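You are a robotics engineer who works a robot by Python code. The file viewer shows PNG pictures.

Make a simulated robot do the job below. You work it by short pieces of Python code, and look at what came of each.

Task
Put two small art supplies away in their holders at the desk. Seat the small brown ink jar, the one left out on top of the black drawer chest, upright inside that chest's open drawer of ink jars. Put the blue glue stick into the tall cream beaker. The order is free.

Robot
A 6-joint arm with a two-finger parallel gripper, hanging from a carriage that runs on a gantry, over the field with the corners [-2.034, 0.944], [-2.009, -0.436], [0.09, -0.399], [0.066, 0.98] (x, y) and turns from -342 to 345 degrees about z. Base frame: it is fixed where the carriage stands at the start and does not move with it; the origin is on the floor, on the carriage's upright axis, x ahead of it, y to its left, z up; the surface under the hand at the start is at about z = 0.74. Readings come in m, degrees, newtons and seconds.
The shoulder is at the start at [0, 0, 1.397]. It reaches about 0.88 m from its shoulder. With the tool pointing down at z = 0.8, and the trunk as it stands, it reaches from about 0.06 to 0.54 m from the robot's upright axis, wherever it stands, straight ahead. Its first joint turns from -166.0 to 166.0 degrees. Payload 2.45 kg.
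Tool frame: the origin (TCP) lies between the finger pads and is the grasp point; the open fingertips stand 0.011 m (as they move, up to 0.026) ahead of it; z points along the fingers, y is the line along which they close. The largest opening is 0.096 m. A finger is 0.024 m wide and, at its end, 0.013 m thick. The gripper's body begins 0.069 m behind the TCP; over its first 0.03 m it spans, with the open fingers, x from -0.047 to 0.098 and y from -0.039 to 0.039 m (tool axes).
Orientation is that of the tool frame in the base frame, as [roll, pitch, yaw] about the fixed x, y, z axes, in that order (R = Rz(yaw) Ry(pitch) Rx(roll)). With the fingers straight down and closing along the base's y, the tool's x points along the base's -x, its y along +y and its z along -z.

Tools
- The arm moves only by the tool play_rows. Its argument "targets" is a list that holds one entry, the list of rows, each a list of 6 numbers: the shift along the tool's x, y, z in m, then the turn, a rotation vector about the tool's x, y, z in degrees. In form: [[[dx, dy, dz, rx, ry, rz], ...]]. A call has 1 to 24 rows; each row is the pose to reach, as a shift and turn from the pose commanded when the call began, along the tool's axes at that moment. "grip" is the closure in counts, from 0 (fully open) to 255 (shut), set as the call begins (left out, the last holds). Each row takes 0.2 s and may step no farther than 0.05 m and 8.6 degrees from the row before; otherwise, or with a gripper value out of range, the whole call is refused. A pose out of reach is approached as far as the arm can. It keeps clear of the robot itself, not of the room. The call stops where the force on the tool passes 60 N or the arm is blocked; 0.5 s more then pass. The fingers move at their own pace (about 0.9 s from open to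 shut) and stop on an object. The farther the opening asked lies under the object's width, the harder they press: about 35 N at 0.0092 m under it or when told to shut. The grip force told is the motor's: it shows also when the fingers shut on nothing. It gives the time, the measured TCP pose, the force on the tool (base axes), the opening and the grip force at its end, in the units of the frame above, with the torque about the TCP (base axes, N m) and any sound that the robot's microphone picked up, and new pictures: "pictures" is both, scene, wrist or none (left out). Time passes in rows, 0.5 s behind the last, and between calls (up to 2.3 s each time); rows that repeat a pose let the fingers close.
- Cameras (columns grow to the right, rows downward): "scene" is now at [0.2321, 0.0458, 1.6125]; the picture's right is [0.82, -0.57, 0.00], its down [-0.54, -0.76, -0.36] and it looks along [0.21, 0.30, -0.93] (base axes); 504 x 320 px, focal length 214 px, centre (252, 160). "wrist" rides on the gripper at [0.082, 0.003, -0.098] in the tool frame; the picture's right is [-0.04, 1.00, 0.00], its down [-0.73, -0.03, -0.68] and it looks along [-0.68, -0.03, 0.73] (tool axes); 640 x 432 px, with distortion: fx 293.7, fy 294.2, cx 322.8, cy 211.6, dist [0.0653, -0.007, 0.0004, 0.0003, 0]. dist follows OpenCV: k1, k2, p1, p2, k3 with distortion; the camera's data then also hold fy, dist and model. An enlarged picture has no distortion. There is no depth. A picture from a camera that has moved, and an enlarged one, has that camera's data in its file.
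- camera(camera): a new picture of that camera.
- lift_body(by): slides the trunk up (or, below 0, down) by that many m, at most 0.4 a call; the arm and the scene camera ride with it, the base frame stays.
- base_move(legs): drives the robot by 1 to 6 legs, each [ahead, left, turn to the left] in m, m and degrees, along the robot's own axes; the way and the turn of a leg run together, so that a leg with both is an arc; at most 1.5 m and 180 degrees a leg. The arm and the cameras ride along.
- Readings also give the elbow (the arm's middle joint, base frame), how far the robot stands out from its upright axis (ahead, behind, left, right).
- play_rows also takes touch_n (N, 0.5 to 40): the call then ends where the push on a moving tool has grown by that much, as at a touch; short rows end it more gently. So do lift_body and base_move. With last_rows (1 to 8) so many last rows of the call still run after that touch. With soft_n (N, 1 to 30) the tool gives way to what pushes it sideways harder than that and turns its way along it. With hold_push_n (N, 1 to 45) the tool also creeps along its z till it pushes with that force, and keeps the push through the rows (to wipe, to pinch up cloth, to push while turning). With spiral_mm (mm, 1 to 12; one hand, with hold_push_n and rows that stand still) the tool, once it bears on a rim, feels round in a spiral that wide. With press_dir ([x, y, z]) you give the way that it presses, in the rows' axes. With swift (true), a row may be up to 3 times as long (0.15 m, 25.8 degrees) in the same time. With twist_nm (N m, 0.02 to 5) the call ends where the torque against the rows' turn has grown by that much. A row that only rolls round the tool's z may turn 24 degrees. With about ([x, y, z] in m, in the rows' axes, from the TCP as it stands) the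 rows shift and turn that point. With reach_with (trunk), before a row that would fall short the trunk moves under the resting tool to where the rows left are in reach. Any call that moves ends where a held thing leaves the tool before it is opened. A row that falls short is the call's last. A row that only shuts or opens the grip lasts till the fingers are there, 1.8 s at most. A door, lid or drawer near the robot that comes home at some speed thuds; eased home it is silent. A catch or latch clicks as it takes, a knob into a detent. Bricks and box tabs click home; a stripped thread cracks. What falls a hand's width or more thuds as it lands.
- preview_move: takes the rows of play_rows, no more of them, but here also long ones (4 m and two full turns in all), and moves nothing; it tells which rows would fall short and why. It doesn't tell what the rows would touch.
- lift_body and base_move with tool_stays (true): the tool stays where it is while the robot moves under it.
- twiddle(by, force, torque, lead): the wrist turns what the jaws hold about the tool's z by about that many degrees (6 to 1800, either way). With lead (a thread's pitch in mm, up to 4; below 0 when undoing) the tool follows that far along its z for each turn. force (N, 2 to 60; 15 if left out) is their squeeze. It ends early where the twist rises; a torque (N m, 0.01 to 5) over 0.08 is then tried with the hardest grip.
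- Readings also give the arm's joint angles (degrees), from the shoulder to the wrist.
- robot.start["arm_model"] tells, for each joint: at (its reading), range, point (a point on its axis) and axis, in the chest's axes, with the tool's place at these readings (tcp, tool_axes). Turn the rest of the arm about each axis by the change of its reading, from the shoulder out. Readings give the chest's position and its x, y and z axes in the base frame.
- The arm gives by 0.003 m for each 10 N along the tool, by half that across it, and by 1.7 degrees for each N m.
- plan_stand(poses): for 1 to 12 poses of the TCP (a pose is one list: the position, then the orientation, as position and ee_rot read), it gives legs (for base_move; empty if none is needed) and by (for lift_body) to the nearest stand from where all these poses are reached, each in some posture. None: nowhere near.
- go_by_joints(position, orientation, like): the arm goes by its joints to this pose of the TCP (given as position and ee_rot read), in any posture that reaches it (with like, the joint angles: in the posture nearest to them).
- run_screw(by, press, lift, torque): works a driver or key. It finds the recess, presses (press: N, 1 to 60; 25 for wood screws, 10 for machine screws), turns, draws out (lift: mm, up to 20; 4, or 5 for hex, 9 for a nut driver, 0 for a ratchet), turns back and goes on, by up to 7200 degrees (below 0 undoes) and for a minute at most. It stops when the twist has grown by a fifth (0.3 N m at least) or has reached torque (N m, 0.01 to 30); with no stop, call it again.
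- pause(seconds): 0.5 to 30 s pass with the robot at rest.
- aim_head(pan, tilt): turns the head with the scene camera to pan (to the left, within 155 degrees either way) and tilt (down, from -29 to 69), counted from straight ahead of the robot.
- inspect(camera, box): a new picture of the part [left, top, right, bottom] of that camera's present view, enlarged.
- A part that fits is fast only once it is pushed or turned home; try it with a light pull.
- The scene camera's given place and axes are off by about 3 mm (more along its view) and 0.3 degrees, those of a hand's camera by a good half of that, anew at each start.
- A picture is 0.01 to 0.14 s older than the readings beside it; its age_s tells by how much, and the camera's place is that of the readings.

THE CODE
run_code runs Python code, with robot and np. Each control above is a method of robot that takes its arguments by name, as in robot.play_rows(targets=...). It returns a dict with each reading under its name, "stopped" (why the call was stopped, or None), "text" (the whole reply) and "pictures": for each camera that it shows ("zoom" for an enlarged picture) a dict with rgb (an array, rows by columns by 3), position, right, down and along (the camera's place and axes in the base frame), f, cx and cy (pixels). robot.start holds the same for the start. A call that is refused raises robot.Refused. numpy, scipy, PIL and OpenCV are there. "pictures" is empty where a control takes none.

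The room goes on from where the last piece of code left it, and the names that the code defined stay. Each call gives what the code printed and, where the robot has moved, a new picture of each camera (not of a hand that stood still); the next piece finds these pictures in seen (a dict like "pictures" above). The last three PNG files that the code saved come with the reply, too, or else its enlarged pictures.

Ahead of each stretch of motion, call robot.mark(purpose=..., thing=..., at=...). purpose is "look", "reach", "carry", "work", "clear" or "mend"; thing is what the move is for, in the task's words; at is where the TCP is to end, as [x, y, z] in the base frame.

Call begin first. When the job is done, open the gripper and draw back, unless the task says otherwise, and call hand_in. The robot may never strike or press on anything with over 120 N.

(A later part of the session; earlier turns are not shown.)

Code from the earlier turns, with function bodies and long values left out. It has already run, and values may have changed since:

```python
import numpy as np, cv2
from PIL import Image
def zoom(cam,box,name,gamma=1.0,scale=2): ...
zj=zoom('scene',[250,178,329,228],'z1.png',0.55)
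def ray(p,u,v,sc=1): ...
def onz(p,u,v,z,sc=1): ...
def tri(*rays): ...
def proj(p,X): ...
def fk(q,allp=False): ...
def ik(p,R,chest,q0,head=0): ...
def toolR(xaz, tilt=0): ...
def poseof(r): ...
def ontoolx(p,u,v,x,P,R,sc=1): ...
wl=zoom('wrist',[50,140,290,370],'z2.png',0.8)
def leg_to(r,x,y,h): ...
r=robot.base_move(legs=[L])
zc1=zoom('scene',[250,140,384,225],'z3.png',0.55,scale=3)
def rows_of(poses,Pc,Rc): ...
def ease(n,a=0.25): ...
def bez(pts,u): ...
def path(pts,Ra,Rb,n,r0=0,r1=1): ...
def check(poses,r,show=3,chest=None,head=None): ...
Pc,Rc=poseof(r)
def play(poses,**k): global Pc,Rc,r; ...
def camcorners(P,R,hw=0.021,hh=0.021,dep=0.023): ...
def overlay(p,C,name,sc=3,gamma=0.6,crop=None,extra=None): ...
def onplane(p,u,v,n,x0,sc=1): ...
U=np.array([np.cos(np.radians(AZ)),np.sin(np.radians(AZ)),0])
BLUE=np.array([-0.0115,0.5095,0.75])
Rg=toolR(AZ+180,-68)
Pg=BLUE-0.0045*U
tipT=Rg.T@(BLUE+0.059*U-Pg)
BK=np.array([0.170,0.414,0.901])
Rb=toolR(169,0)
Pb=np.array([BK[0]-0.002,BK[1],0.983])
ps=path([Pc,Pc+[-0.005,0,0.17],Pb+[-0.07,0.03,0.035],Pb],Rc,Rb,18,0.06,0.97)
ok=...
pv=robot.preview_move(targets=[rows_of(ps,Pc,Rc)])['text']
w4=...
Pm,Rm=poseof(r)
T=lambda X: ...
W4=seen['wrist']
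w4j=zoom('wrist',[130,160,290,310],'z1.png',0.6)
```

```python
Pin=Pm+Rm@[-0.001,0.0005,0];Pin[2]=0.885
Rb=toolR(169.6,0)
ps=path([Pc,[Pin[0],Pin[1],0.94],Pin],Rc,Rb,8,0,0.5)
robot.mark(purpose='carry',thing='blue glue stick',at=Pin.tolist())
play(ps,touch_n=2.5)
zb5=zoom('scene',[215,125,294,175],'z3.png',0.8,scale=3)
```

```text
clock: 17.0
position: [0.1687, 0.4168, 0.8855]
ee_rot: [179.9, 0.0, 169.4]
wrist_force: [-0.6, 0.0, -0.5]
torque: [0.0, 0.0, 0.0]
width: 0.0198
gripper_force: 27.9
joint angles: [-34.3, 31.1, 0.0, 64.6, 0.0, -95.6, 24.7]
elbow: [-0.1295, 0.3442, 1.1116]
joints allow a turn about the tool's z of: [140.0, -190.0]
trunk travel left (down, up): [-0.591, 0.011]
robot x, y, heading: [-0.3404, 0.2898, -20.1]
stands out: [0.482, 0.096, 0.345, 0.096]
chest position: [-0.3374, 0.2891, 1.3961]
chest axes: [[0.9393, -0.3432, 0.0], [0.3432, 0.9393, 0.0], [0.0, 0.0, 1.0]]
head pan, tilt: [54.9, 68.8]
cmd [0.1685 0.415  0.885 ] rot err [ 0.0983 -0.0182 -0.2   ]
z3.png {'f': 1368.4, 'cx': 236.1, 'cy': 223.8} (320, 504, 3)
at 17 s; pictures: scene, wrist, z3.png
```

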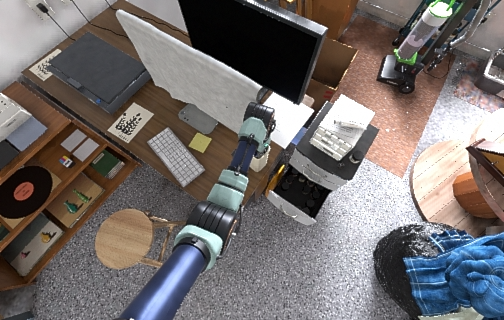

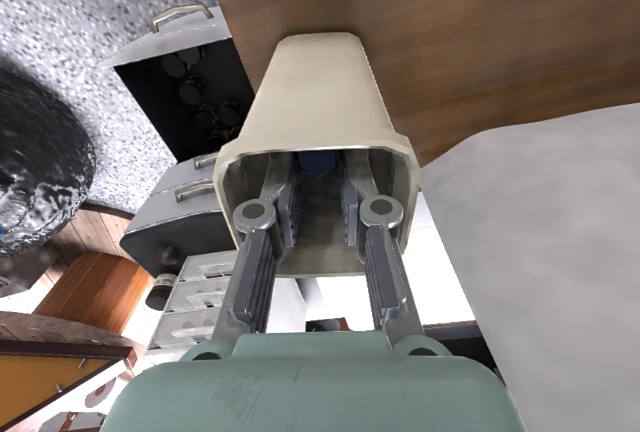

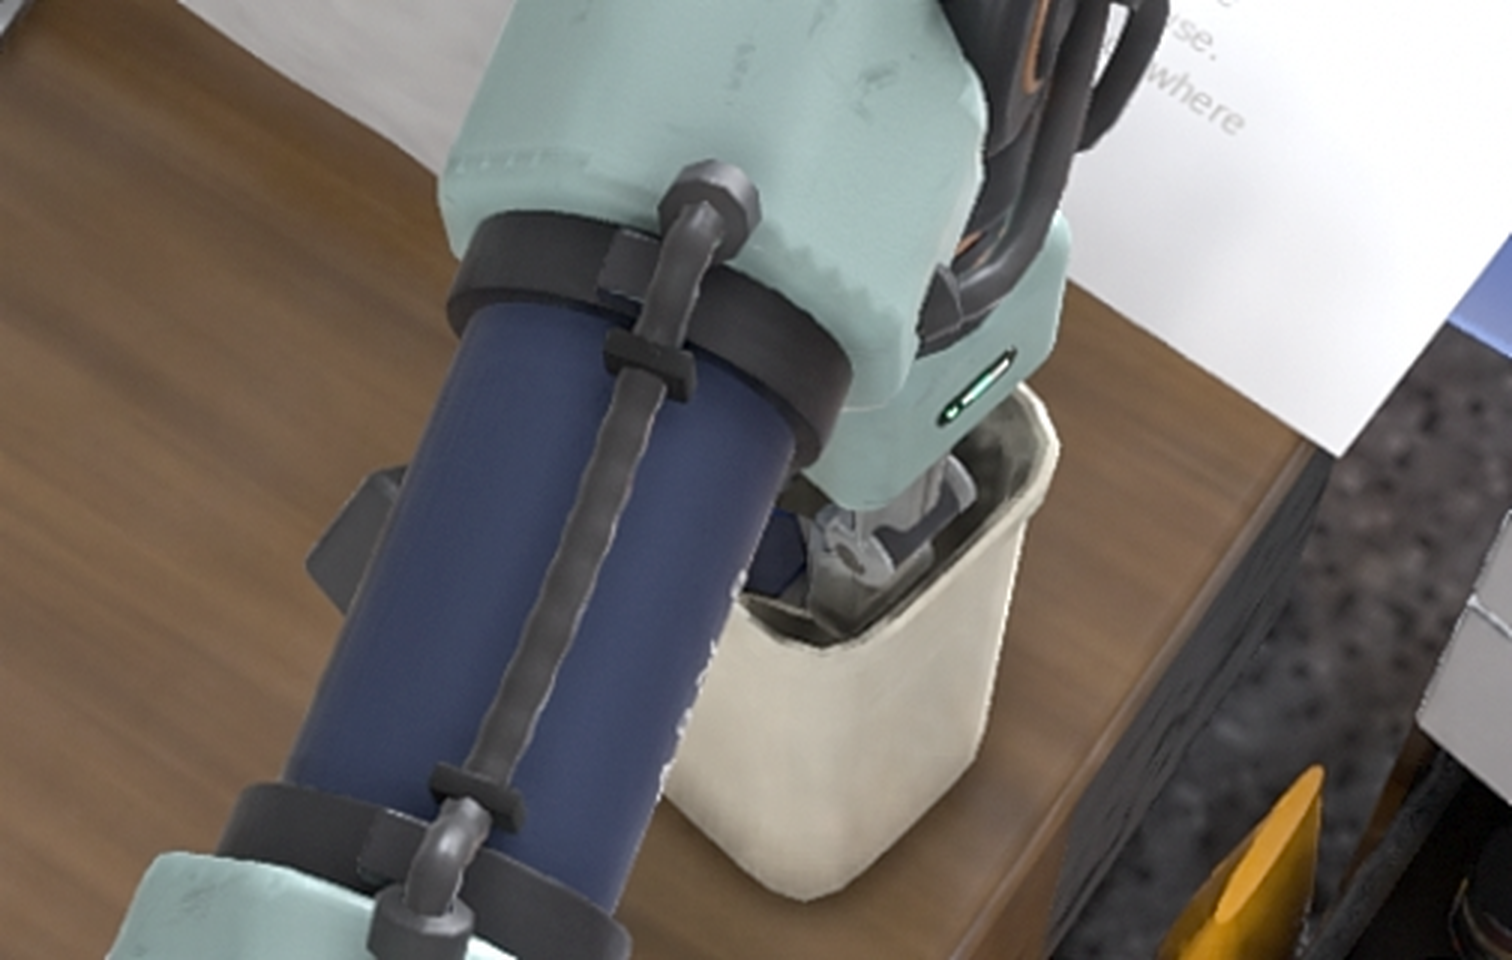

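```python
Pup=np.array([Pc[0],Pc[1],0.975])
ps=[(Pc,Rc)]*3+path([Pc,Pup],Rc,Rc,7)
robot.mark(purpose='clear',thing='blue glue stick',at=Pup.tolist())
play(ps,grip=187)
w6=zoom('wrist',[240,30,400,160],'z1.png',0.5)
zb6=zoom('scene',[215,125,294,175],'z2.png',0.6,scale=2)
zc6=zoom('scene',[250,140,384,225],'z3.png',0.55,scale=3)
```

```text
clock: 20.0
position: [0.1673, 0.4164, 0.9766]
ee_rot: [179.9, 0.1, 169.4]
wrist_force: [-0.1, 0.3, 0.1]
torque: [-0.01, 0.02, -0.01]
width: 0.0255
gripper_force: 0.0
joint angles: [-34.2, 33.1, 0.0, 78.4, 0.0, -111.2, 24.7]
elbow: [-0.1188, 0.3421, 1.1213]
joints allow a turn about the tool's z of: [140.0, -190.0]
trunk travel left (down, up): [-0.591, 0.011]
robot x, y, heading: [-0.3404, 0.2898, -20.1]
stands out: [0.482, 0.096, 0.345, 0.096]
chest position: [-0.3374, 0.2891, 1.3961]
chest axes: [[0.9393, -0.3432, 0.0], [0.3432, 0.9393, 0.0], [-0.0001, 0.0, 1.0]]
head pan, tilt: [54.9, 68.8]
cmd [0.1685 0.415  0.975 ] rot err [ 0.0801 -0.1165 -0.1999]
z1.png {'f': 1013.1, 'cx': 329.5, 'cy': 611.8} (435, 640, 3)
z2.png {'f': 1368.4, 'cx': 236.1, 'cy': 223.8} (320, 504, 3)
z3.png {'f': 806.7, 'cx': 7.5, 'cy': 75.4} (320, 504, 3)
at 20 s; pictures: scene, wrist, z1.png, z2.png, z3.png
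```

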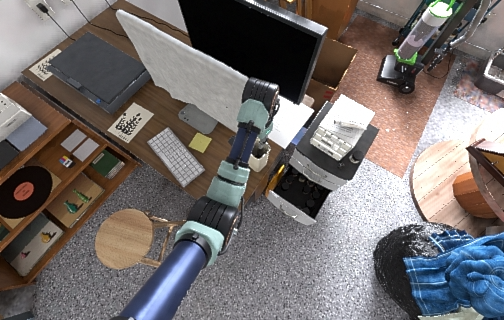

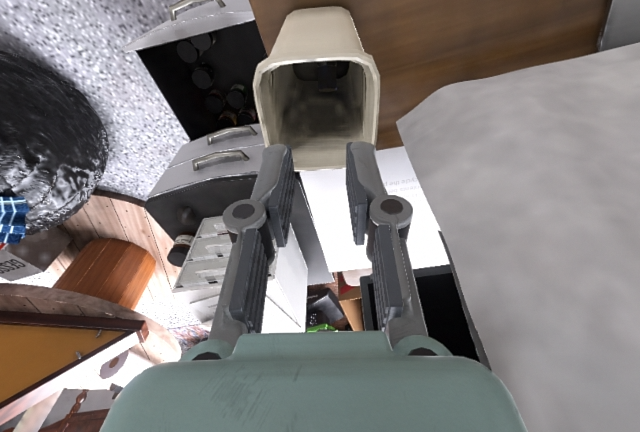

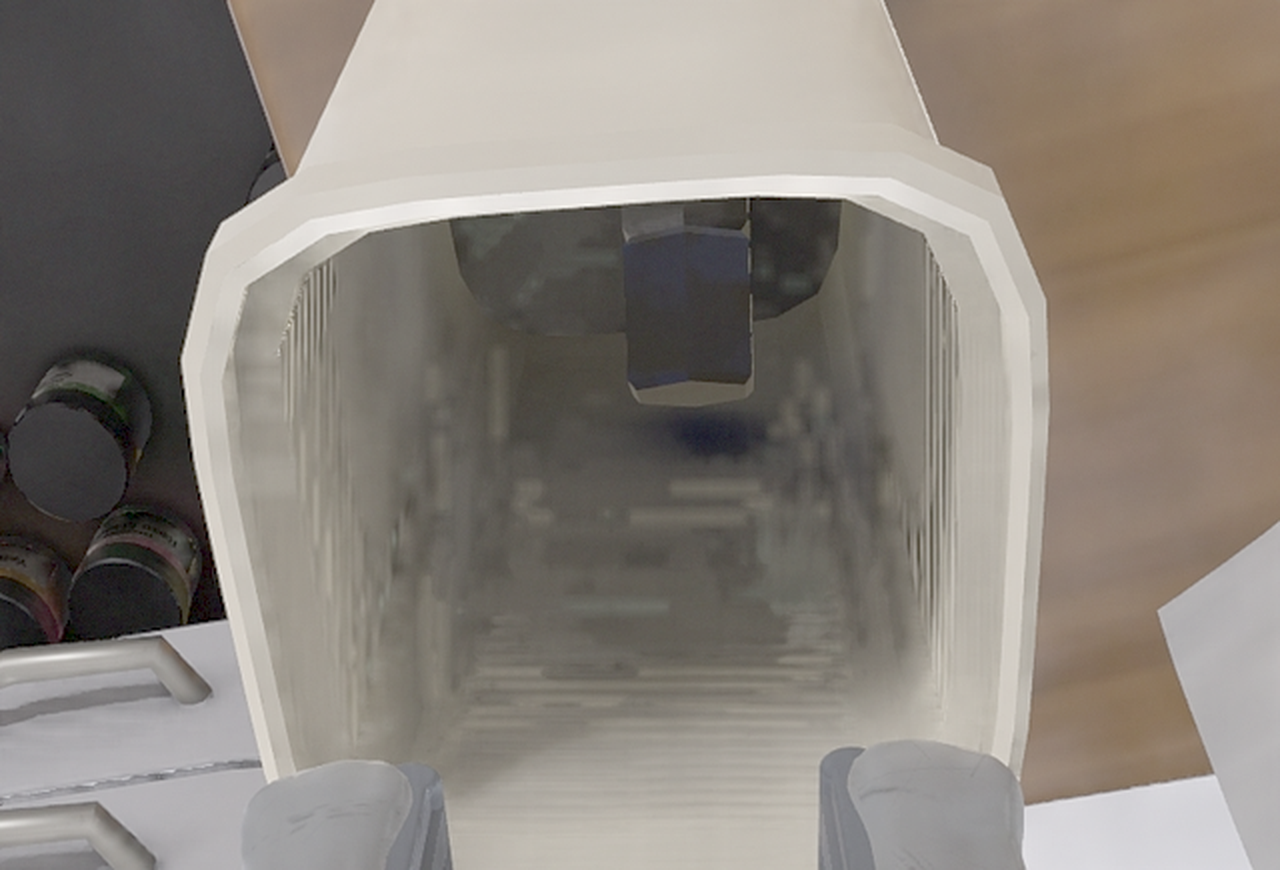

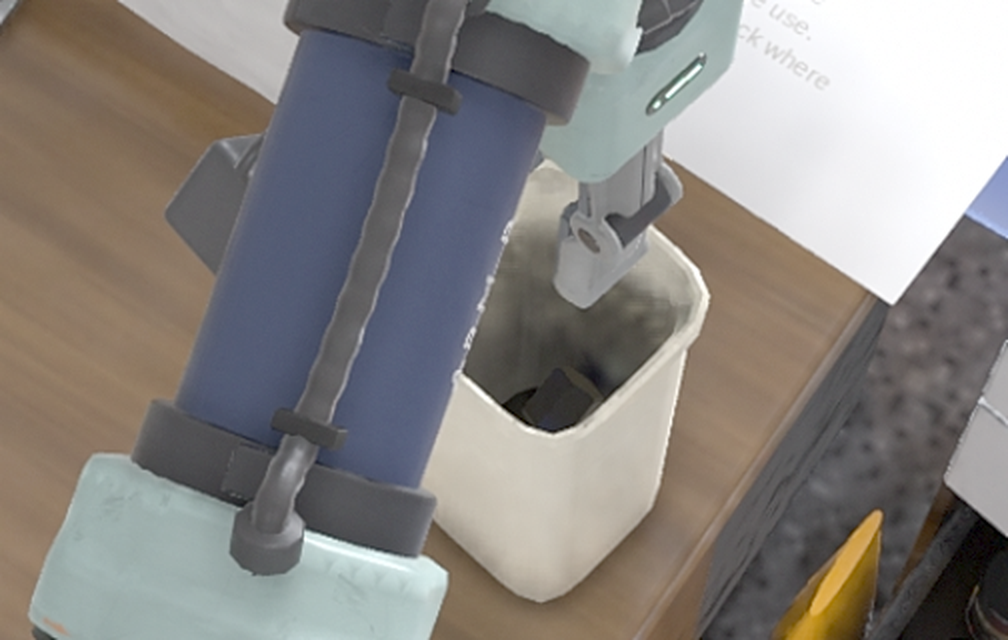

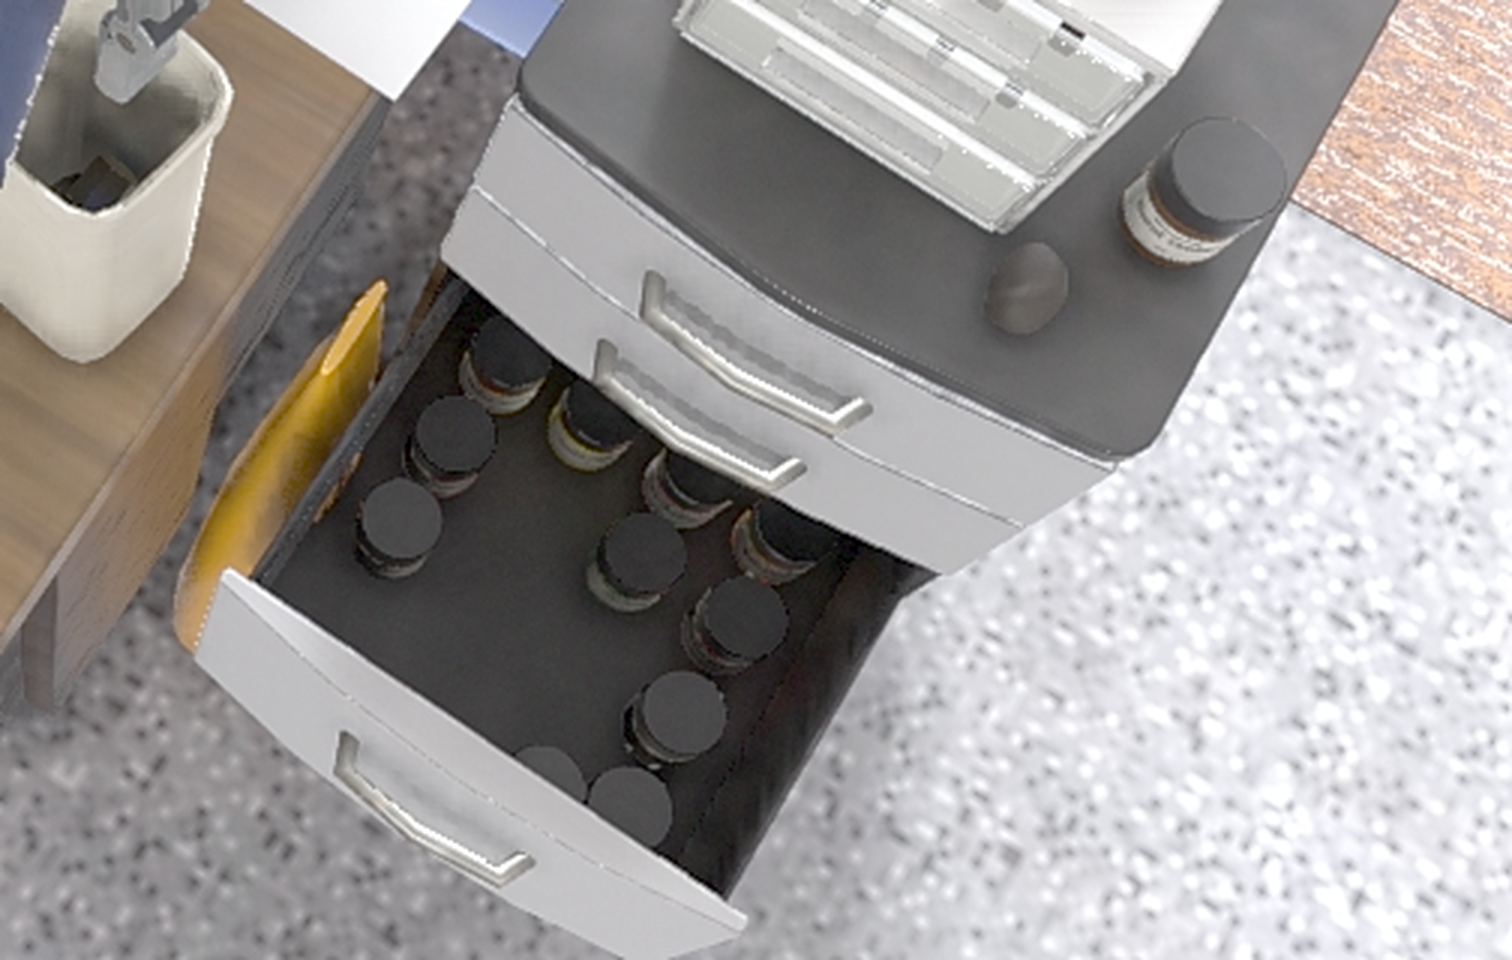

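```python
print('jar top',tri(ray(zj,593,306,2),ray(zc1,1228,171,3),ray(w4j,476,566,2)))
print('box top corner',tri(ray(wl,394,650,2),ray(w4j,447,742,2)),tri(ray(zj,420,180,2),ray(w4j,447,742,2)))
Rj=toolR(268,-10);Pj=np.array([0.470,0.065,0.710]);Pd=np.array([0.246,0.208,0.31])
for ch in ([0.04,-0.02,1.396],[0.06,0.0,1.396],[0.065,0.03,1.396]):
    print(ch)
    check([(Pj+[0,0,0.07],Rj),(Pj,Rj),(np.array([0.3,0.15,0.75]),Rj),(np.array([0.246,0.208,0.62]),Rj)],r,1,chest=ch)
    check([(Pd,Rj)],r,1,chest=np.array(ch)-[0,0,0.33])
```

```text
jar top (array([0.4719, 0.069 , 0.7238]), np.float64(0.0043))
box top corner (array([0.4161, 0.1317, 0.8321]), np.float64(0.0001)) (array([0.4271, 0.1243, 0.8254]), np.float64(0.0019))
[0.04, -0.02, 1.396]
0 [0.47  0.065 0.78 ] [-26.  16.   0.  68.  10. -83. -83.] err 0.0 margin 32.2 elb [ 0.17 -0.01  1.07] wr [0.47 0.03 1.  ]
1 [0.47  0.065 0.71 ] [-26.  22.   0.  45.  11. -66. -86.] err 0.0 margin 42.9 elb [ 0.21 -0.    1.08] wr [0.47 0.03 0.93]
2 [0.3  0.15 0.75] [-47.  -7.   0.  90.   9. -78. -62.] err 0.0 margin 36.5 elb [ 0.03 -0.02  1.04] wr [0.3  0.11 0.97]
3 [0.246 0.208 0.62 ] [-63.   3.   0.  52.  10. -48. -51.] err 0.0 margin 50.0 elb [0.08 0.02 1.04] wr [0.24 0.17 0.84]
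0 [0.246 0.208 0.31 ] [-63.  -0.   0.  60.   9. -53. -50.] err 0.0 margin 58.4 elb [0.06 0.   0.71] wr [0.24 0.17 0.53]
[0.06, 0.0, 1.396]
0 [0.47  0.065 0.78 ] [-24.  12.   0.  74.  10. -85. -85.] err 0.0 margin 30.2 elb [0.17 0.01 1.06] wr [0.47 0.03 1.  ]
1 [0.47  0.065 0.71 ] [-24.  17.   0.  53.  11. -69. -88.] err 0.0 margin 45.9 elb [0.2  0.01 1.07] wr [0.47 0.03 0.93]
2 [0.3  0.15 0.75] [-45. -11.   0.  94.   9. -79. -64.] err 0.0 margin 36.5 elb [ 0.03 -0.01  1.04] wr [0.3  0.11 0.97]
3 [0.246 0.208 0.62 ] [-63.  -2.   0.  58.   9. -49. -51.] err 0.0 margin 55.9 elb [0.08 0.01 1.04] wr [0.24 0.17 0.84]
0 [0.246 0.208 0.31 ] [-63.  -5.   0.  66.   9. -54. -50.] err 0.0 margin 60.8 elb [0.06 0.   0.71] wr [0.24 0.17 0.53]
[0.065, 0.03, 1.396]
0 [0.47  0.065 0.78 ] [-20.  11.   0.  75.  10. -86. -89.] err 0.0 margin 29.1 elb [0.17 0.03 1.06] wr [0.47 0.03 1.  ]
1 [0.47  0.065 0.71 ] [-20.  15.   0.  55.  11. -70. -92.] err 0.0 margin 44.6 elb [0.19 0.03 1.06] wr [0.47 0.03 0.93]
2 [0.3  0.15 0.75] [-39. -14.   0.  96.   9. -79. -70.] err 0.0 margin 35.9 elb [0.02 0.01 1.04] wr [0.3  0.11 0.97]
3 [0.246 0.208 0.62 ] [-58.  -6.   0.  62.  10. -50. -56.] err 0.0 margin 59.7 elb [0.06 0.03 1.04] wr [0.24 0.17 0.84]
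0 [0.246 0.208 0.31 ] [-58.  -9.   0.  69.   9. -54. -55.] err 0.0 margin 57.2 elb [0.05 0.02 0.71] wr [0.24 0.17 0.53]
at 20 s; pictures: none, as the robot has not moved
```

```python
L=leg_to(r,0.037,-0.03,r['robot x, y, heading'][2]);print(L)
robot.mark(purpose='reach',thing='small brown ink jar',at=Pj.tolist())
r=robot.base_move(legs=[L]);print(r['text'])
Pc,Rc=poseof(r)
zc7=zoom('scene',[160,130,318,230],'z3.png',0.55,scale=3)
w7=zoom('wrist',[120,0,440,200],'z1.png',0.6)
```

```text
[0.4643165410690232, -0.17062517308327643, 0.0]
clock: 23.0
position: [0.5447, 0.0964, 0.9763]
ee_rot: [179.9, 0.0, 169.4]
wrist_force: [0.2, 0.3, 0.9]
torque: [-0.01, -0.03, 0.01]
width: 0.0255
gripper_force: 0.0
joint angles: [-34.2, 33.2, 0.0, 78.2, 0.0, -111.2, 24.7]
elbow: [0.2573, 0.0228, 1.1214]
trunk travel left (down, up): [-0.591, 0.011]
robot x, y, heading: [0.0394, -0.0272, -20.1]
stands out: [0.482, 0.096, 0.345, 0.096]
chest position: [0.0378, -0.0299, 1.3973]
chest axes: [[0.9393, -0.3431, -0.0001], [0.3431, 0.9393, 0.0], [0.0001, -0.0001, 1.0]]
head pan, tilt: [54.9, 68.8]
z3.png {'f': 684.2, 'cx': 293.5, 'cy': 96.2} (320, 504, 3)
z1.png {'f': 599.7, 'cx': 403.0, 'cy': 436.2} (435, 640, 3)
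at 23 s; pictures: scene, wrist, z3.png, z1.png
```

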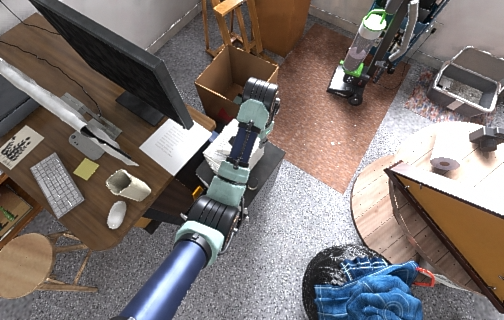

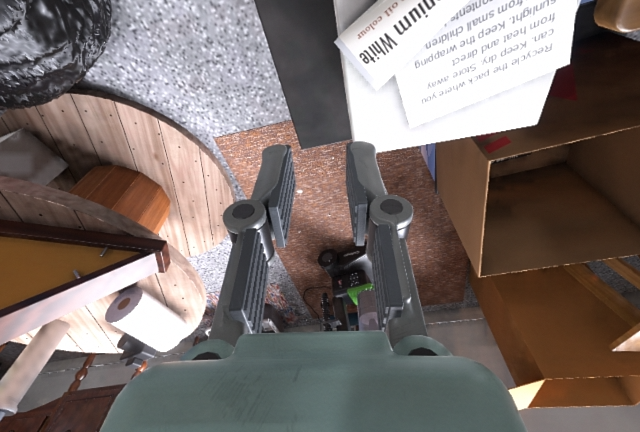

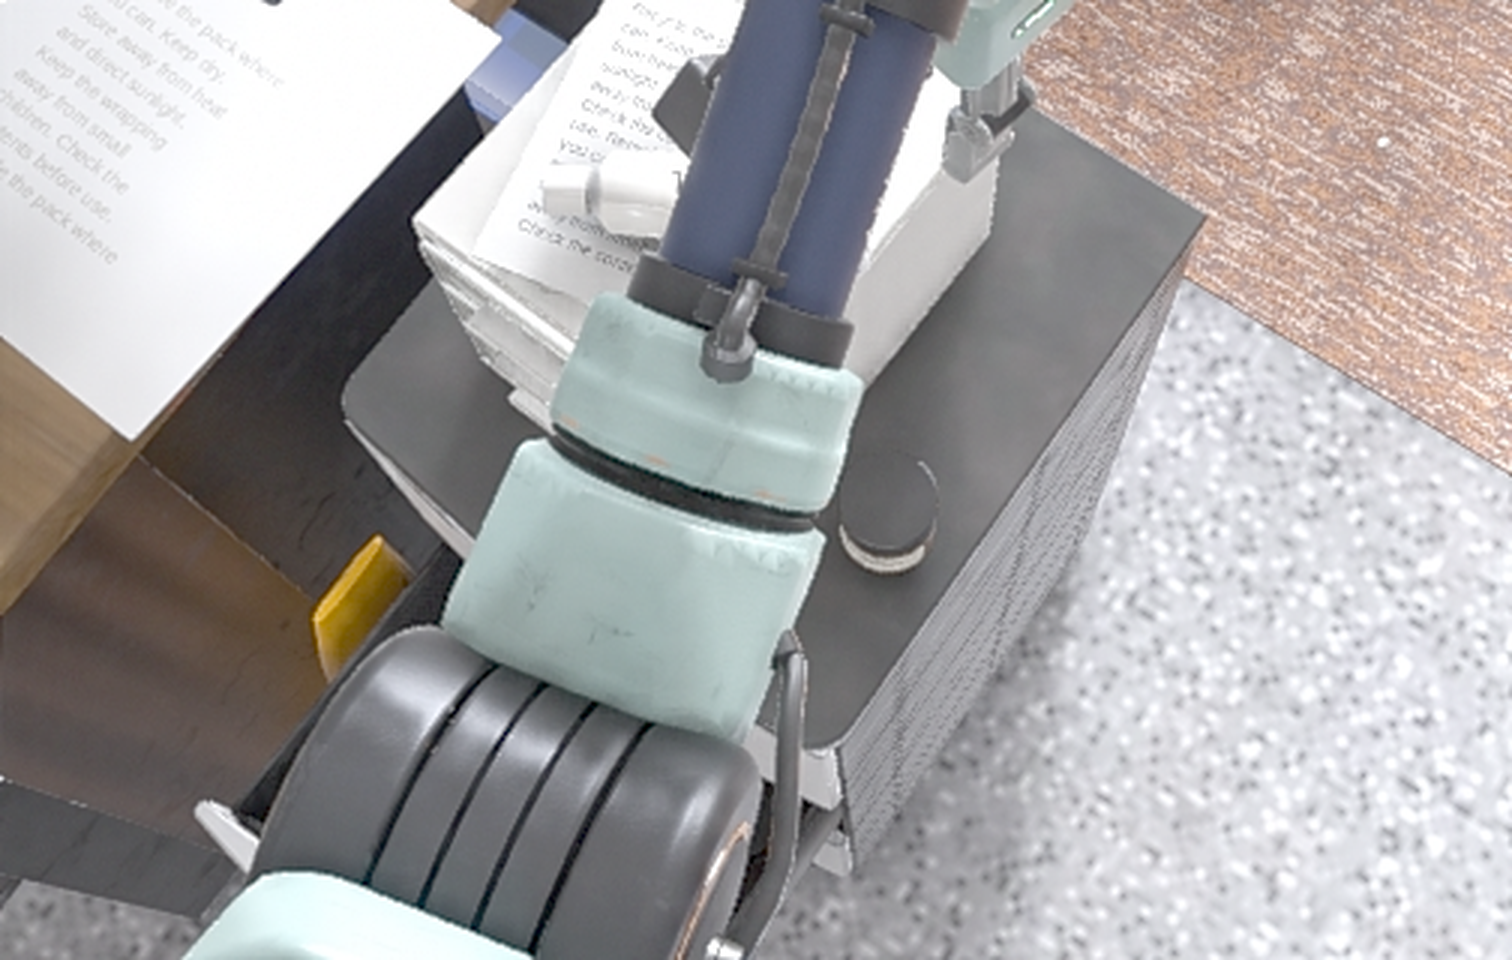

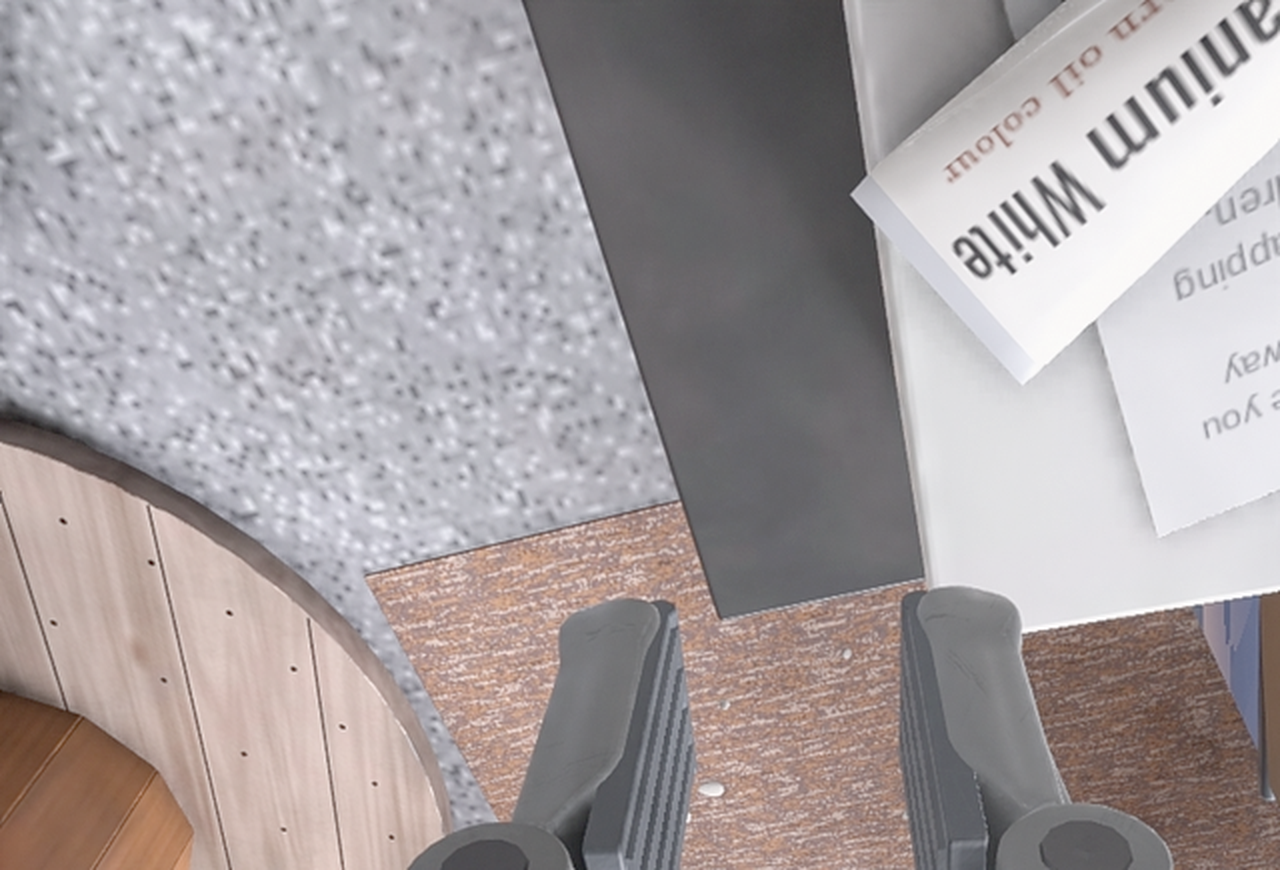

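```python
print('box edge',onz(w7,843,0,0.826,2),onz(w7,924,580,0.826,2),'tube end',onz(w7,851,194,0.84,2),'jar',onz(zc7,889,500,0.724,3))
Ppre=Pj-0.06*Rj[:,2]
ps=path([Pc,[0.505,0.04,0.93],Ppre-0.07*Rj[:,2],Ppre],Rc,Rj,17,0,1)
check(ps,r)
body=np.array([[x,y,z] for x in(-.047,.047) for y in(-.039,.039) for z in(-.069,-.12)]+[[x,y,z] for x in(-.015,.015) for y in(-.053,.053) for z in(.022,-.035)])
def boxdist(X):
    lo=np.array([0.405,0.114,0.65]);hi=np.array([0.66,0.33,0.85])
    return np.linalg.norm(np.maximum(np.maximum(lo-X,X-hi),0),axis=1).min()
d=[round(boxdist(np.r_[p+body@R.T,camcorners(p,R)]),3) for p,R in ps+[(Pj,Rj)]];print(min(d),d[-3:])
pv=robot.preview_move(targets=[rows_of(ps,Pc,Rc)])['text'];print(pv)
if min(d)>0.008 and 'every row' in pv:
    robot.mark(purpose='reach',thing='small brown ink jar',at=Pj.tolist())
    play(ps,grip=72)
    w8=zoom('wrist',[180,40,460,230],'z1.png',0.6)
    zc8=zoom('scene',[200,140,306,207],'z3.png',0.55,scale=3)
```

```text
box edge [0.4952 0.1154 0.826 ] [0.6061 0.1118 0.826 ] tube end [0.5208 0.1112 0.84  ] jar [0.4754 0.0688 0.724 ]
0 [0.544 0.095 0.975] [ -34.   33.    0.   78.    0. -111.   24.] err 0.0 margin 3.9 elb [0.26 0.02 1.12] wr [0.54 0.09 1.2 ]
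3 [0.527 0.075 0.953] [ -32.   28.    0.   83.    1. -109.    8.] err 0.0 margin 5.8 elb [0.23 0.01 1.1 ] wr [0.52 0.07 1.17]
6 [0.503 0.055 0.907] [ -29.   21.    0.   85.    3. -103.  -17.] err 0.0 margin 11.8 elb [ 0.2  -0.01  1.08] wr [0.49 0.04 1.13]
9 [0.483 0.048 0.854] [-27.  16.   0.  82.   6. -95. -43.] err 0.0 margin 20.0 elb [ 0.17 -0.01  1.07] wr [0.47 0.02 1.07]
12 [0.472 0.05  0.801] [-26.  15.   0.  73.   9. -86. -68.] err 0.0 margin 29.0 elb [ 0.17 -0.02  1.07] wr [0.47 0.02 1.02]
15 [0.47  0.054 0.771] [-26.  17.   0.  65.  10. -80. -83.] err 0.0 margin 34.6 elb [ 0.17 -0.02  1.07] wr [0.47 0.02 0.99]
16 [0.47  0.055 0.769] [-26.  17.   0.  64.  10. -80. -84.] err 0.0 margin 35.0 elb [ 0.18 -0.02  1.07] wr [0.47 0.02 0.99]
0.013 [np.float64(0.023), np.float64(0.024), np.float64(0.013)]
every row is in reach
clock: 26.8
position: [0.4697, 0.055, 0.7684]
ee_rot: [179.9, 10.0, -91.8]
wrist_force: [-0.1, -0.5, 0.3]
torque: [-0.02, 0.01, -0.02]
width: 0.0687
gripper_force: 0.0
joint angles: [-26.3, 16.9, 0.0, 64.4, 10.1, -80.1, -83.6]
elbow: [0.1742, -0.0132, 1.0693]
joints allow a turn about the tool's z of: [250.0, -80.0]
trunk travel left (down, up): [-0.591, 0.011]
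robot x, y, heading: [0.0397, -0.0274, -20.1]
stands out: [0.439, 0.094, 0.264, 0.094]
chest position: [0.038, -0.0301, 1.3973]
chest axes: [[0.9393, -0.3432, -0.0001], [0.3432, 0.9393, 0.0], [0.0, 0.0, 1.0]]
head pan, tilt: [54.9, 68.8]
cmd [0.4696 0.0546 0.7691] rot err [0.0033 0.0984 0.2174]
z1.png {'f': 680.9, 'cx': 326.3, 'cy': 390.9} (435, 640, 3)
z3.png {'f': 1019.8, 'cx': 247.2, 'cy': 95.8} (320, 504, 3)
at 27 s; pictures: scene, wrist, z1.png, z3.png
```

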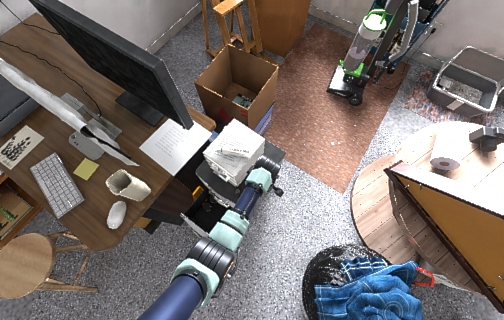

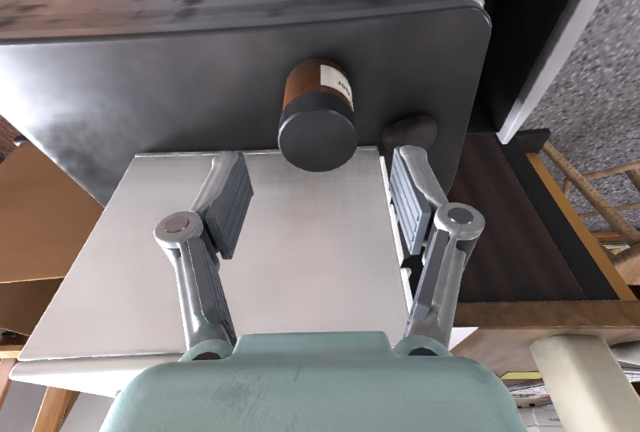

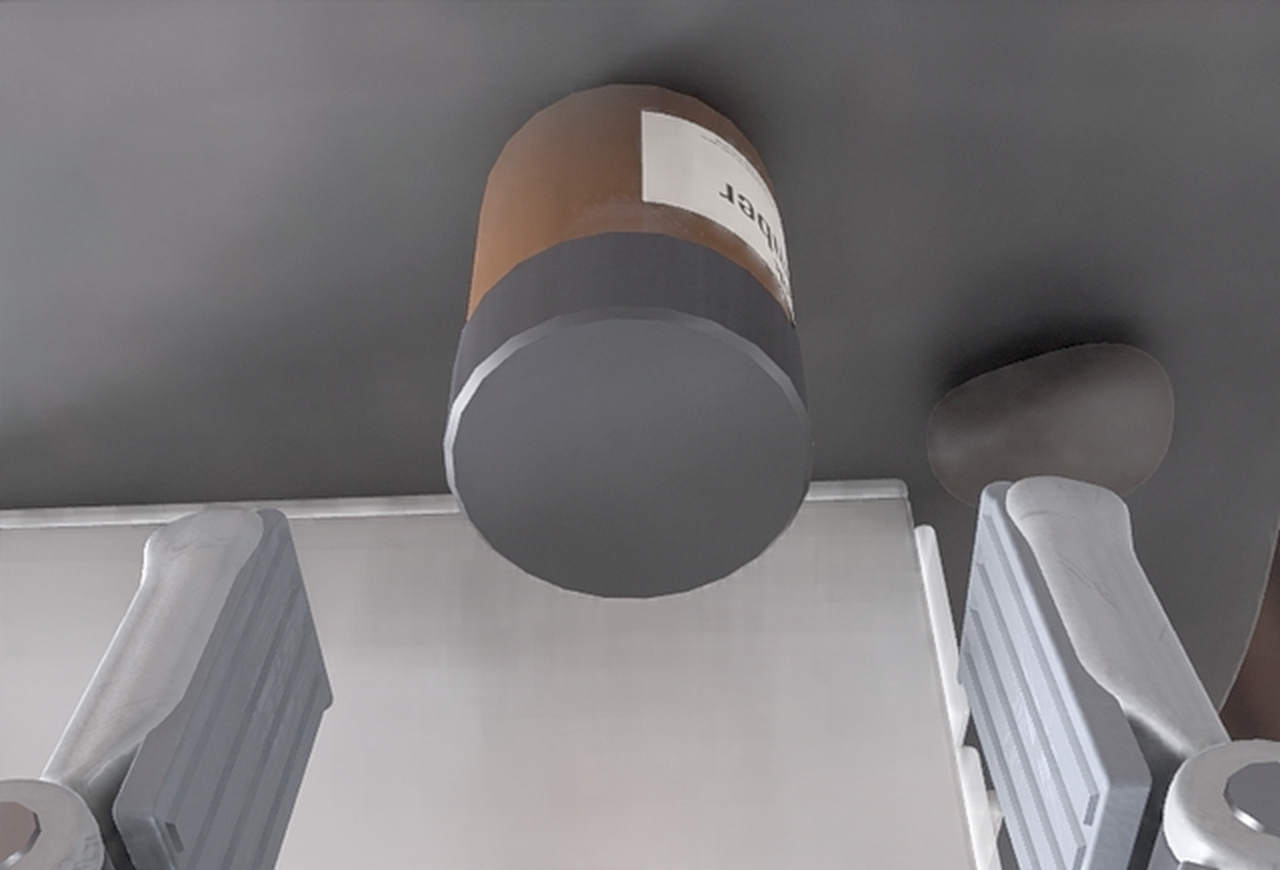

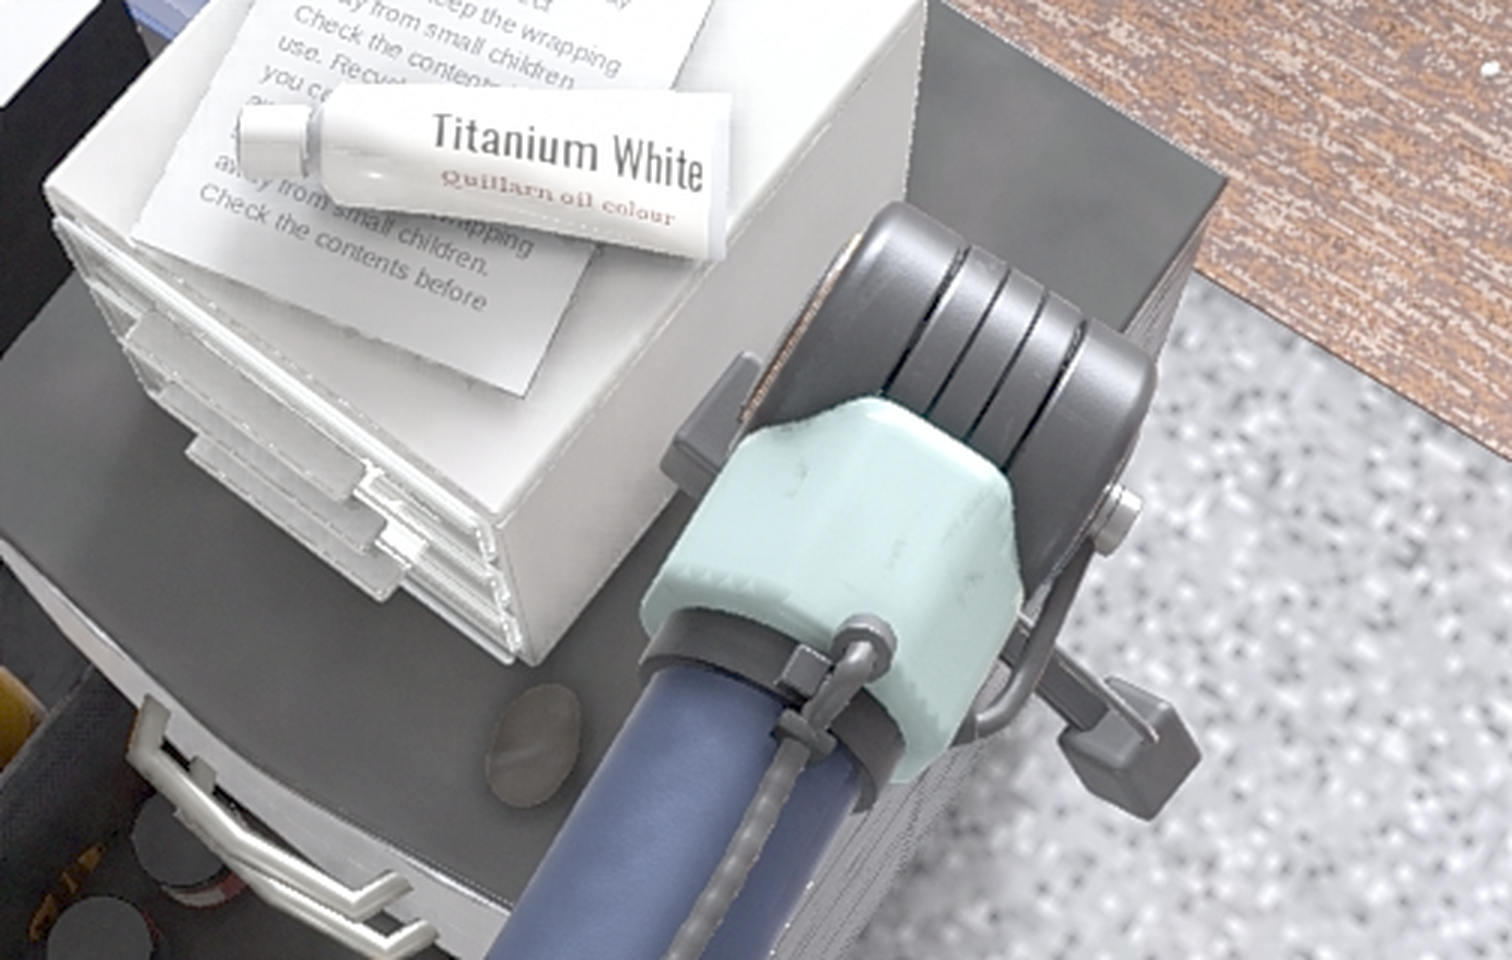

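```python
def circ(P):
    A=np.c_[2*P[:,:2],np.ones(len(P))];c=np.linalg.lstsq(A,(P[:,:2]**2).sum(1),rcond=None)[0]
    return c[:2],np.sqrt(c[2]+c[:2]@c[:2])
uvs=[(444,445),(453,400),(500,346),(560,315),(630,306),(700,320),(765,357),(805,410),(813,455),(800,510),(755,560),(690,592),(630,599),(560,590),(500,560),(460,510)]
for z in (0.716,0.720,0.724):
    c,rad=circ(np.array([onz(w8,*uv,z,2) for uv in uvs]));print(z,c,rad,'base z',onplane(w8,622,83,[0,1,0],[0,c[1]-rad,0],2))
print('scene radius',circ(np.array([onz(zj,*uv,0.724,2) for uv in [(524,306),(662,308),(592,237),(593,376)]])))
print('box foot',tri(ray(w8,905,481,2),ray(w4j,610,333,2)))
Pm,Rm=poseof(r)
print('tips',ontoolx(w8,287,512,.012,Pm,Rm,2),ontoolx(w8,982,486,.012,Pm,Rm,2))
```

```text
0.716 [0.4744 0.0698] 0.023318046228676958 base z [0.4734 0.0465 0.6638]
0.72 [0.4741 0.0665] 0.02263322842460998 base z [0.4731 0.0439 0.6694]
0.724 [0.4738 0.0632] 0.02194841062053565 base z [0.4729 0.0413 0.6749]
scene radius (array([0.4743, 0.071 ]), np.float64(0.022402829339945113))
box foot (array([0.429 , 0.1192, 0.6637]), np.float64(0.0006))
tips [ 0.012  -0.0366  0.0172] [0.012  0.0316 0.0176]
at 27 s; pictures: none, as the robot has not moved
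```

```python
Pj=np.array([0.472,0.0645,0.709])
ps=path([Pc,Pj],Rc,Rj,6)
robot.mark(purpose='reach',thing='small brown ink jar',at=Pj.tolist())
play(ps,pictures='wrist')
Image.fromarray(r['pictures']['wrist']['rgb']).save('z2.png')
if not r['stopped'] and np.linalg.norm(r['wrist_force'])<3:
    play([(Pc,Rc)],grip=155)
w9=zoom('wrist',[180,70,460,290],'z1.png',0.6)
```

```text
clock: 28.5
position: [0.473, 0.065, 0.7081]
ee_rot: [179.8, 10.0, -91.9]
wrist_force: [-0.2, 0.9, 1.0]
torque: [0.0, -0.02, 0.03]
width: 0.0687
gripper_force: 0.1
joint angles: [-27.6, 23.6, 0.0, 41.6, 11.0, -64.0, -85.3]
elbow: [0.2131, -0.0099, 1.0863]
joints allow a turn about the tool's z of: [250.0, -80.0]
trunk travel left (down, up): [-0.591, 0.011]
robot x, y, heading: [0.0397, -0.0274, -20.1]
stands out: [0.438, 0.094, 0.274, 0.094]
chest position: [0.0381, -0.0301, 1.3973]
chest axes: [[0.9393, -0.3432, 0.0], [0.3432, 0.9393, 0.0], [0.0, 0.0, 1.0]]
head pan, tilt: [54.9, 68.8]
cmd [0.472  0.0645 0.709 ] rot err [0.0067 0.1968 0.1347]
clock: 29.2
position: [0.4728, 0.0651, 0.7082]
ee_rot: [179.8, 10.0, -91.9]
wrist_force: [0.6, -0.1, 0.5]
mean force: [-0.35, -0.14, 0.36]
torque: [-0.01, 0.0, 0.03]
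width: 0.0452
gripper_force: 22.7
joint angles: [-27.6, 23.6, 0.0, 41.6, 11.0, -64.1, -85.3]
elbow: [0.2131, -0.0099, 1.0863]
joints allow a turn about the tool's z of: [250.0, -80.0]
trunk travel left (down, up): [-0.591, 0.011]
robot x, y, heading: [0.0397, -0.0274, -20.1]
stands out: [0.438, 0.094, 0.274, 0.094]
chest position: [0.0381, -0.0301, 1.3973]
chest axes: [[0.9393, -0.3432, 0.0], [0.3432, 0.9393, 0.0], [0.0, 0.0, 1.0]]
head pan, tilt: [54.9, 68.8]
cmd [0.472  0.0645 0.709 ] rot err [0.0067 0.1968 0.1347]
z1.png {'f': 588.0, 'cx': 325.3, 'cy': 279.1} (435, 640, 3)
at 29 s; pictures: scene, wrist, z2.png, z1.png
```

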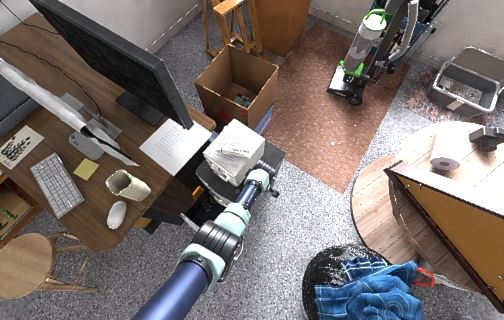

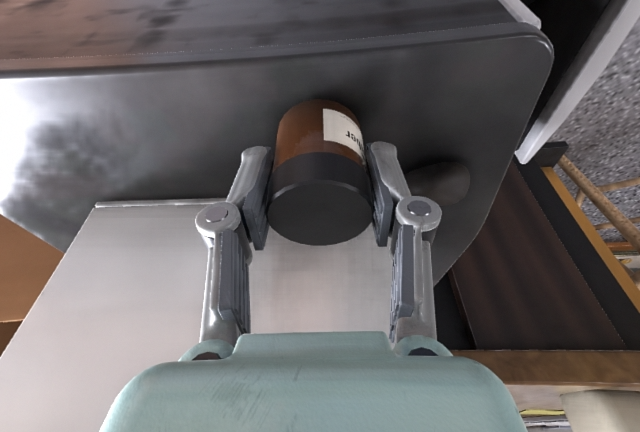

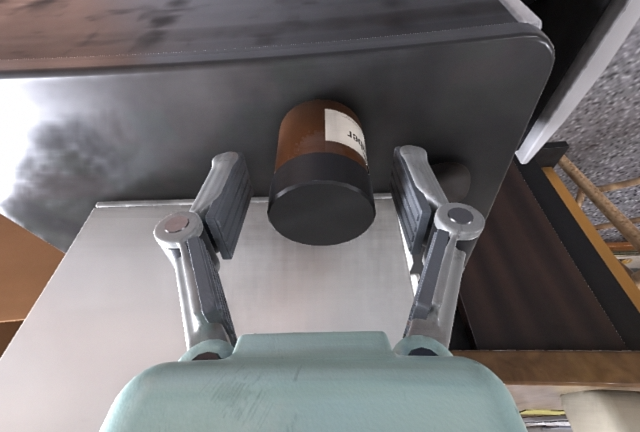

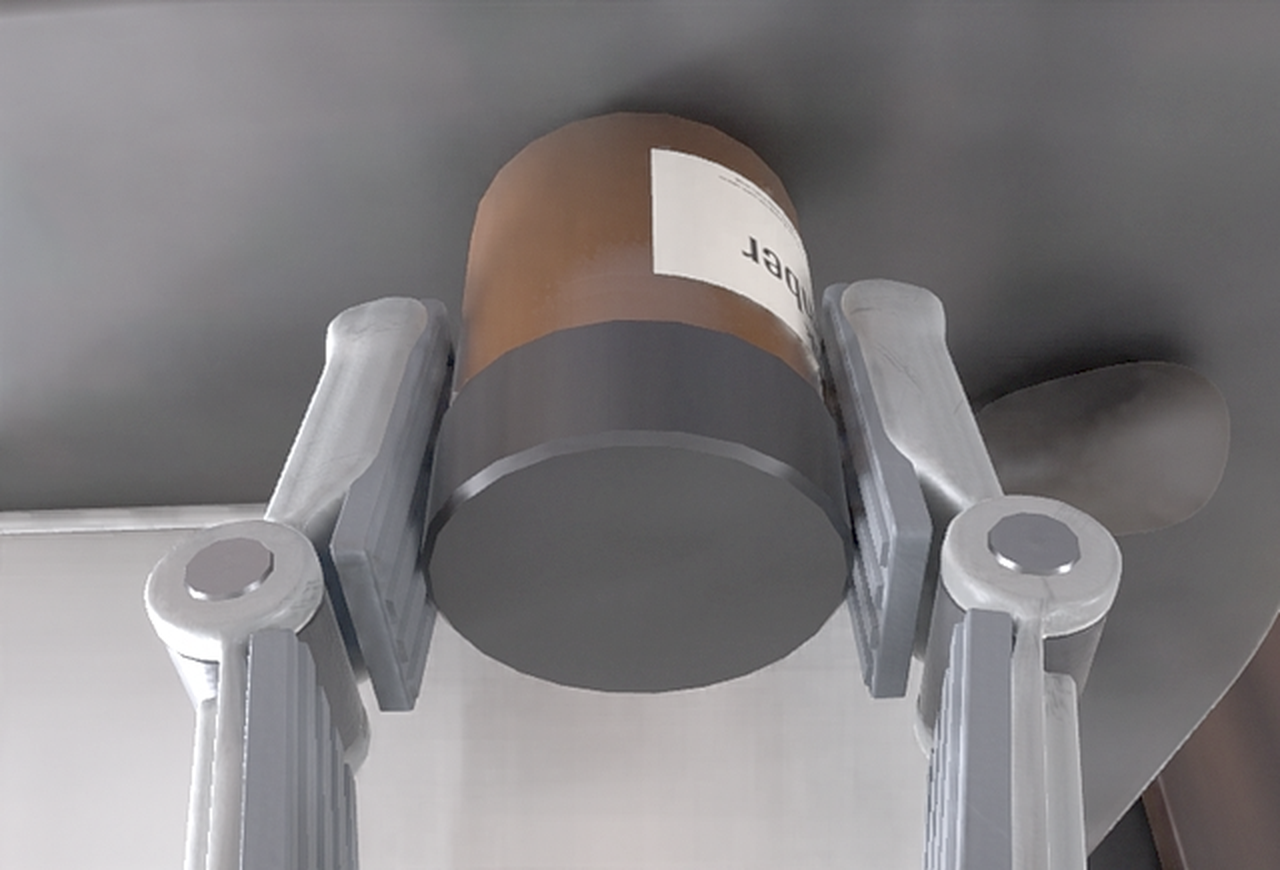

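```python
Pd=np.array([0.247,0.208,0.312]);Pa=np.array([Pd[0],Pd[1],0.64])
ps=path([Pc,Pc+[0,-0.015,0.10],[0.30,0.0,0.77],[0.243,0.2,0.78],Pa],Rc,toolR(269.5,-10),17)
check(ps,r)
def bd(X,lo,hi): return np.linalg.norm(np.maximum(np.maximum(np.array(lo)-X,X-np.array(hi)),0),axis=1).min()
jar=np.array([[.023*np.cos(a),.023*np.sin(a),-0.046] for a in np.linspace(0,6.28,12)])
D=np.array([[boxdist(p+body@R.T),bd(p+jar,[0.385,0.088,0.66],[0.43,0.125,0.69]),bd(p+jar,[0.325,0.03,0.45],[0.44,0.33,0.666])] for p,R in ps]);print(D.min(0))
print('max step',np.linalg.norm(np.diff([p for p,_ in ps],axis=0),axis=1).max())
pv=robot.preview_move(targets=[rows_of(ps,Pc,Rc)])['text'];print(pv)
if D.min()>0.01 and 'every row' in pv:
    robot.mark(purpose='carry',thing='small brown ink jar',at=Pd.tolist())
    play(ps)
    w10=zoom('wrist',[80,0,560,290],'z1.png',0.5)
    zc10=zoom('scene',[150,160,268,235],'z3.png',0.5,scale=3)
```

```text
0 [0.472 0.064 0.713] [-27.  23.   0.  43.  11. -65. -85.] err 0.0 margin 41.4 elb [ 0.21 -0.01  1.09] wr [0.47 0.03 0.93]
3 [0.453 0.054 0.752] [-26.  15.   0.  64.  10. -78. -84.] err 0.0 margin 37.2 elb [ 0.16 -0.02  1.06] wr [0.45 0.02 0.97]
6 [0.378 0.059 0.774] [-29.   1.   0.  86.  10. -85. -81.] err 0.0 margin 29.6 elb [ 0.08 -0.02  1.04] wr [0.38 0.02 0.99]
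9 [0.299 0.111 0.759] [-42.  -9.   0.  94.   9. -81. -69.] err 0.0 margin 34.2 elb [ 0.02 -0.04  1.04] wr [0.3  0.07 0.98]
12 [0.253 0.184 0.705] [-59.  -7.   0.  81.   8. -68. -53.] err 0.0 margin 47.1 elb [ 0.03 -0.03  1.04] wr [0.25 0.15 0.92]
15 [0.247 0.208 0.645] [-64.   1.   0.  60.   9. -54. -51.] err 0.0 margin 57.9 elb [ 0.07 -0.    1.04] wr [0.25 0.17 0.86]
16 [0.247 0.208 0.64 ] [-64.   1.   0.  58.   9. -53. -51.] err 0.0 margin 55.9 elb [0.07 0.   1.04] wr [0.25 0.17 0.86]
[0.0144 0.0237 0.0099]
max step 0.034453684651149716
every row is in reach
at 29 s; pictures: scene, wrist
```

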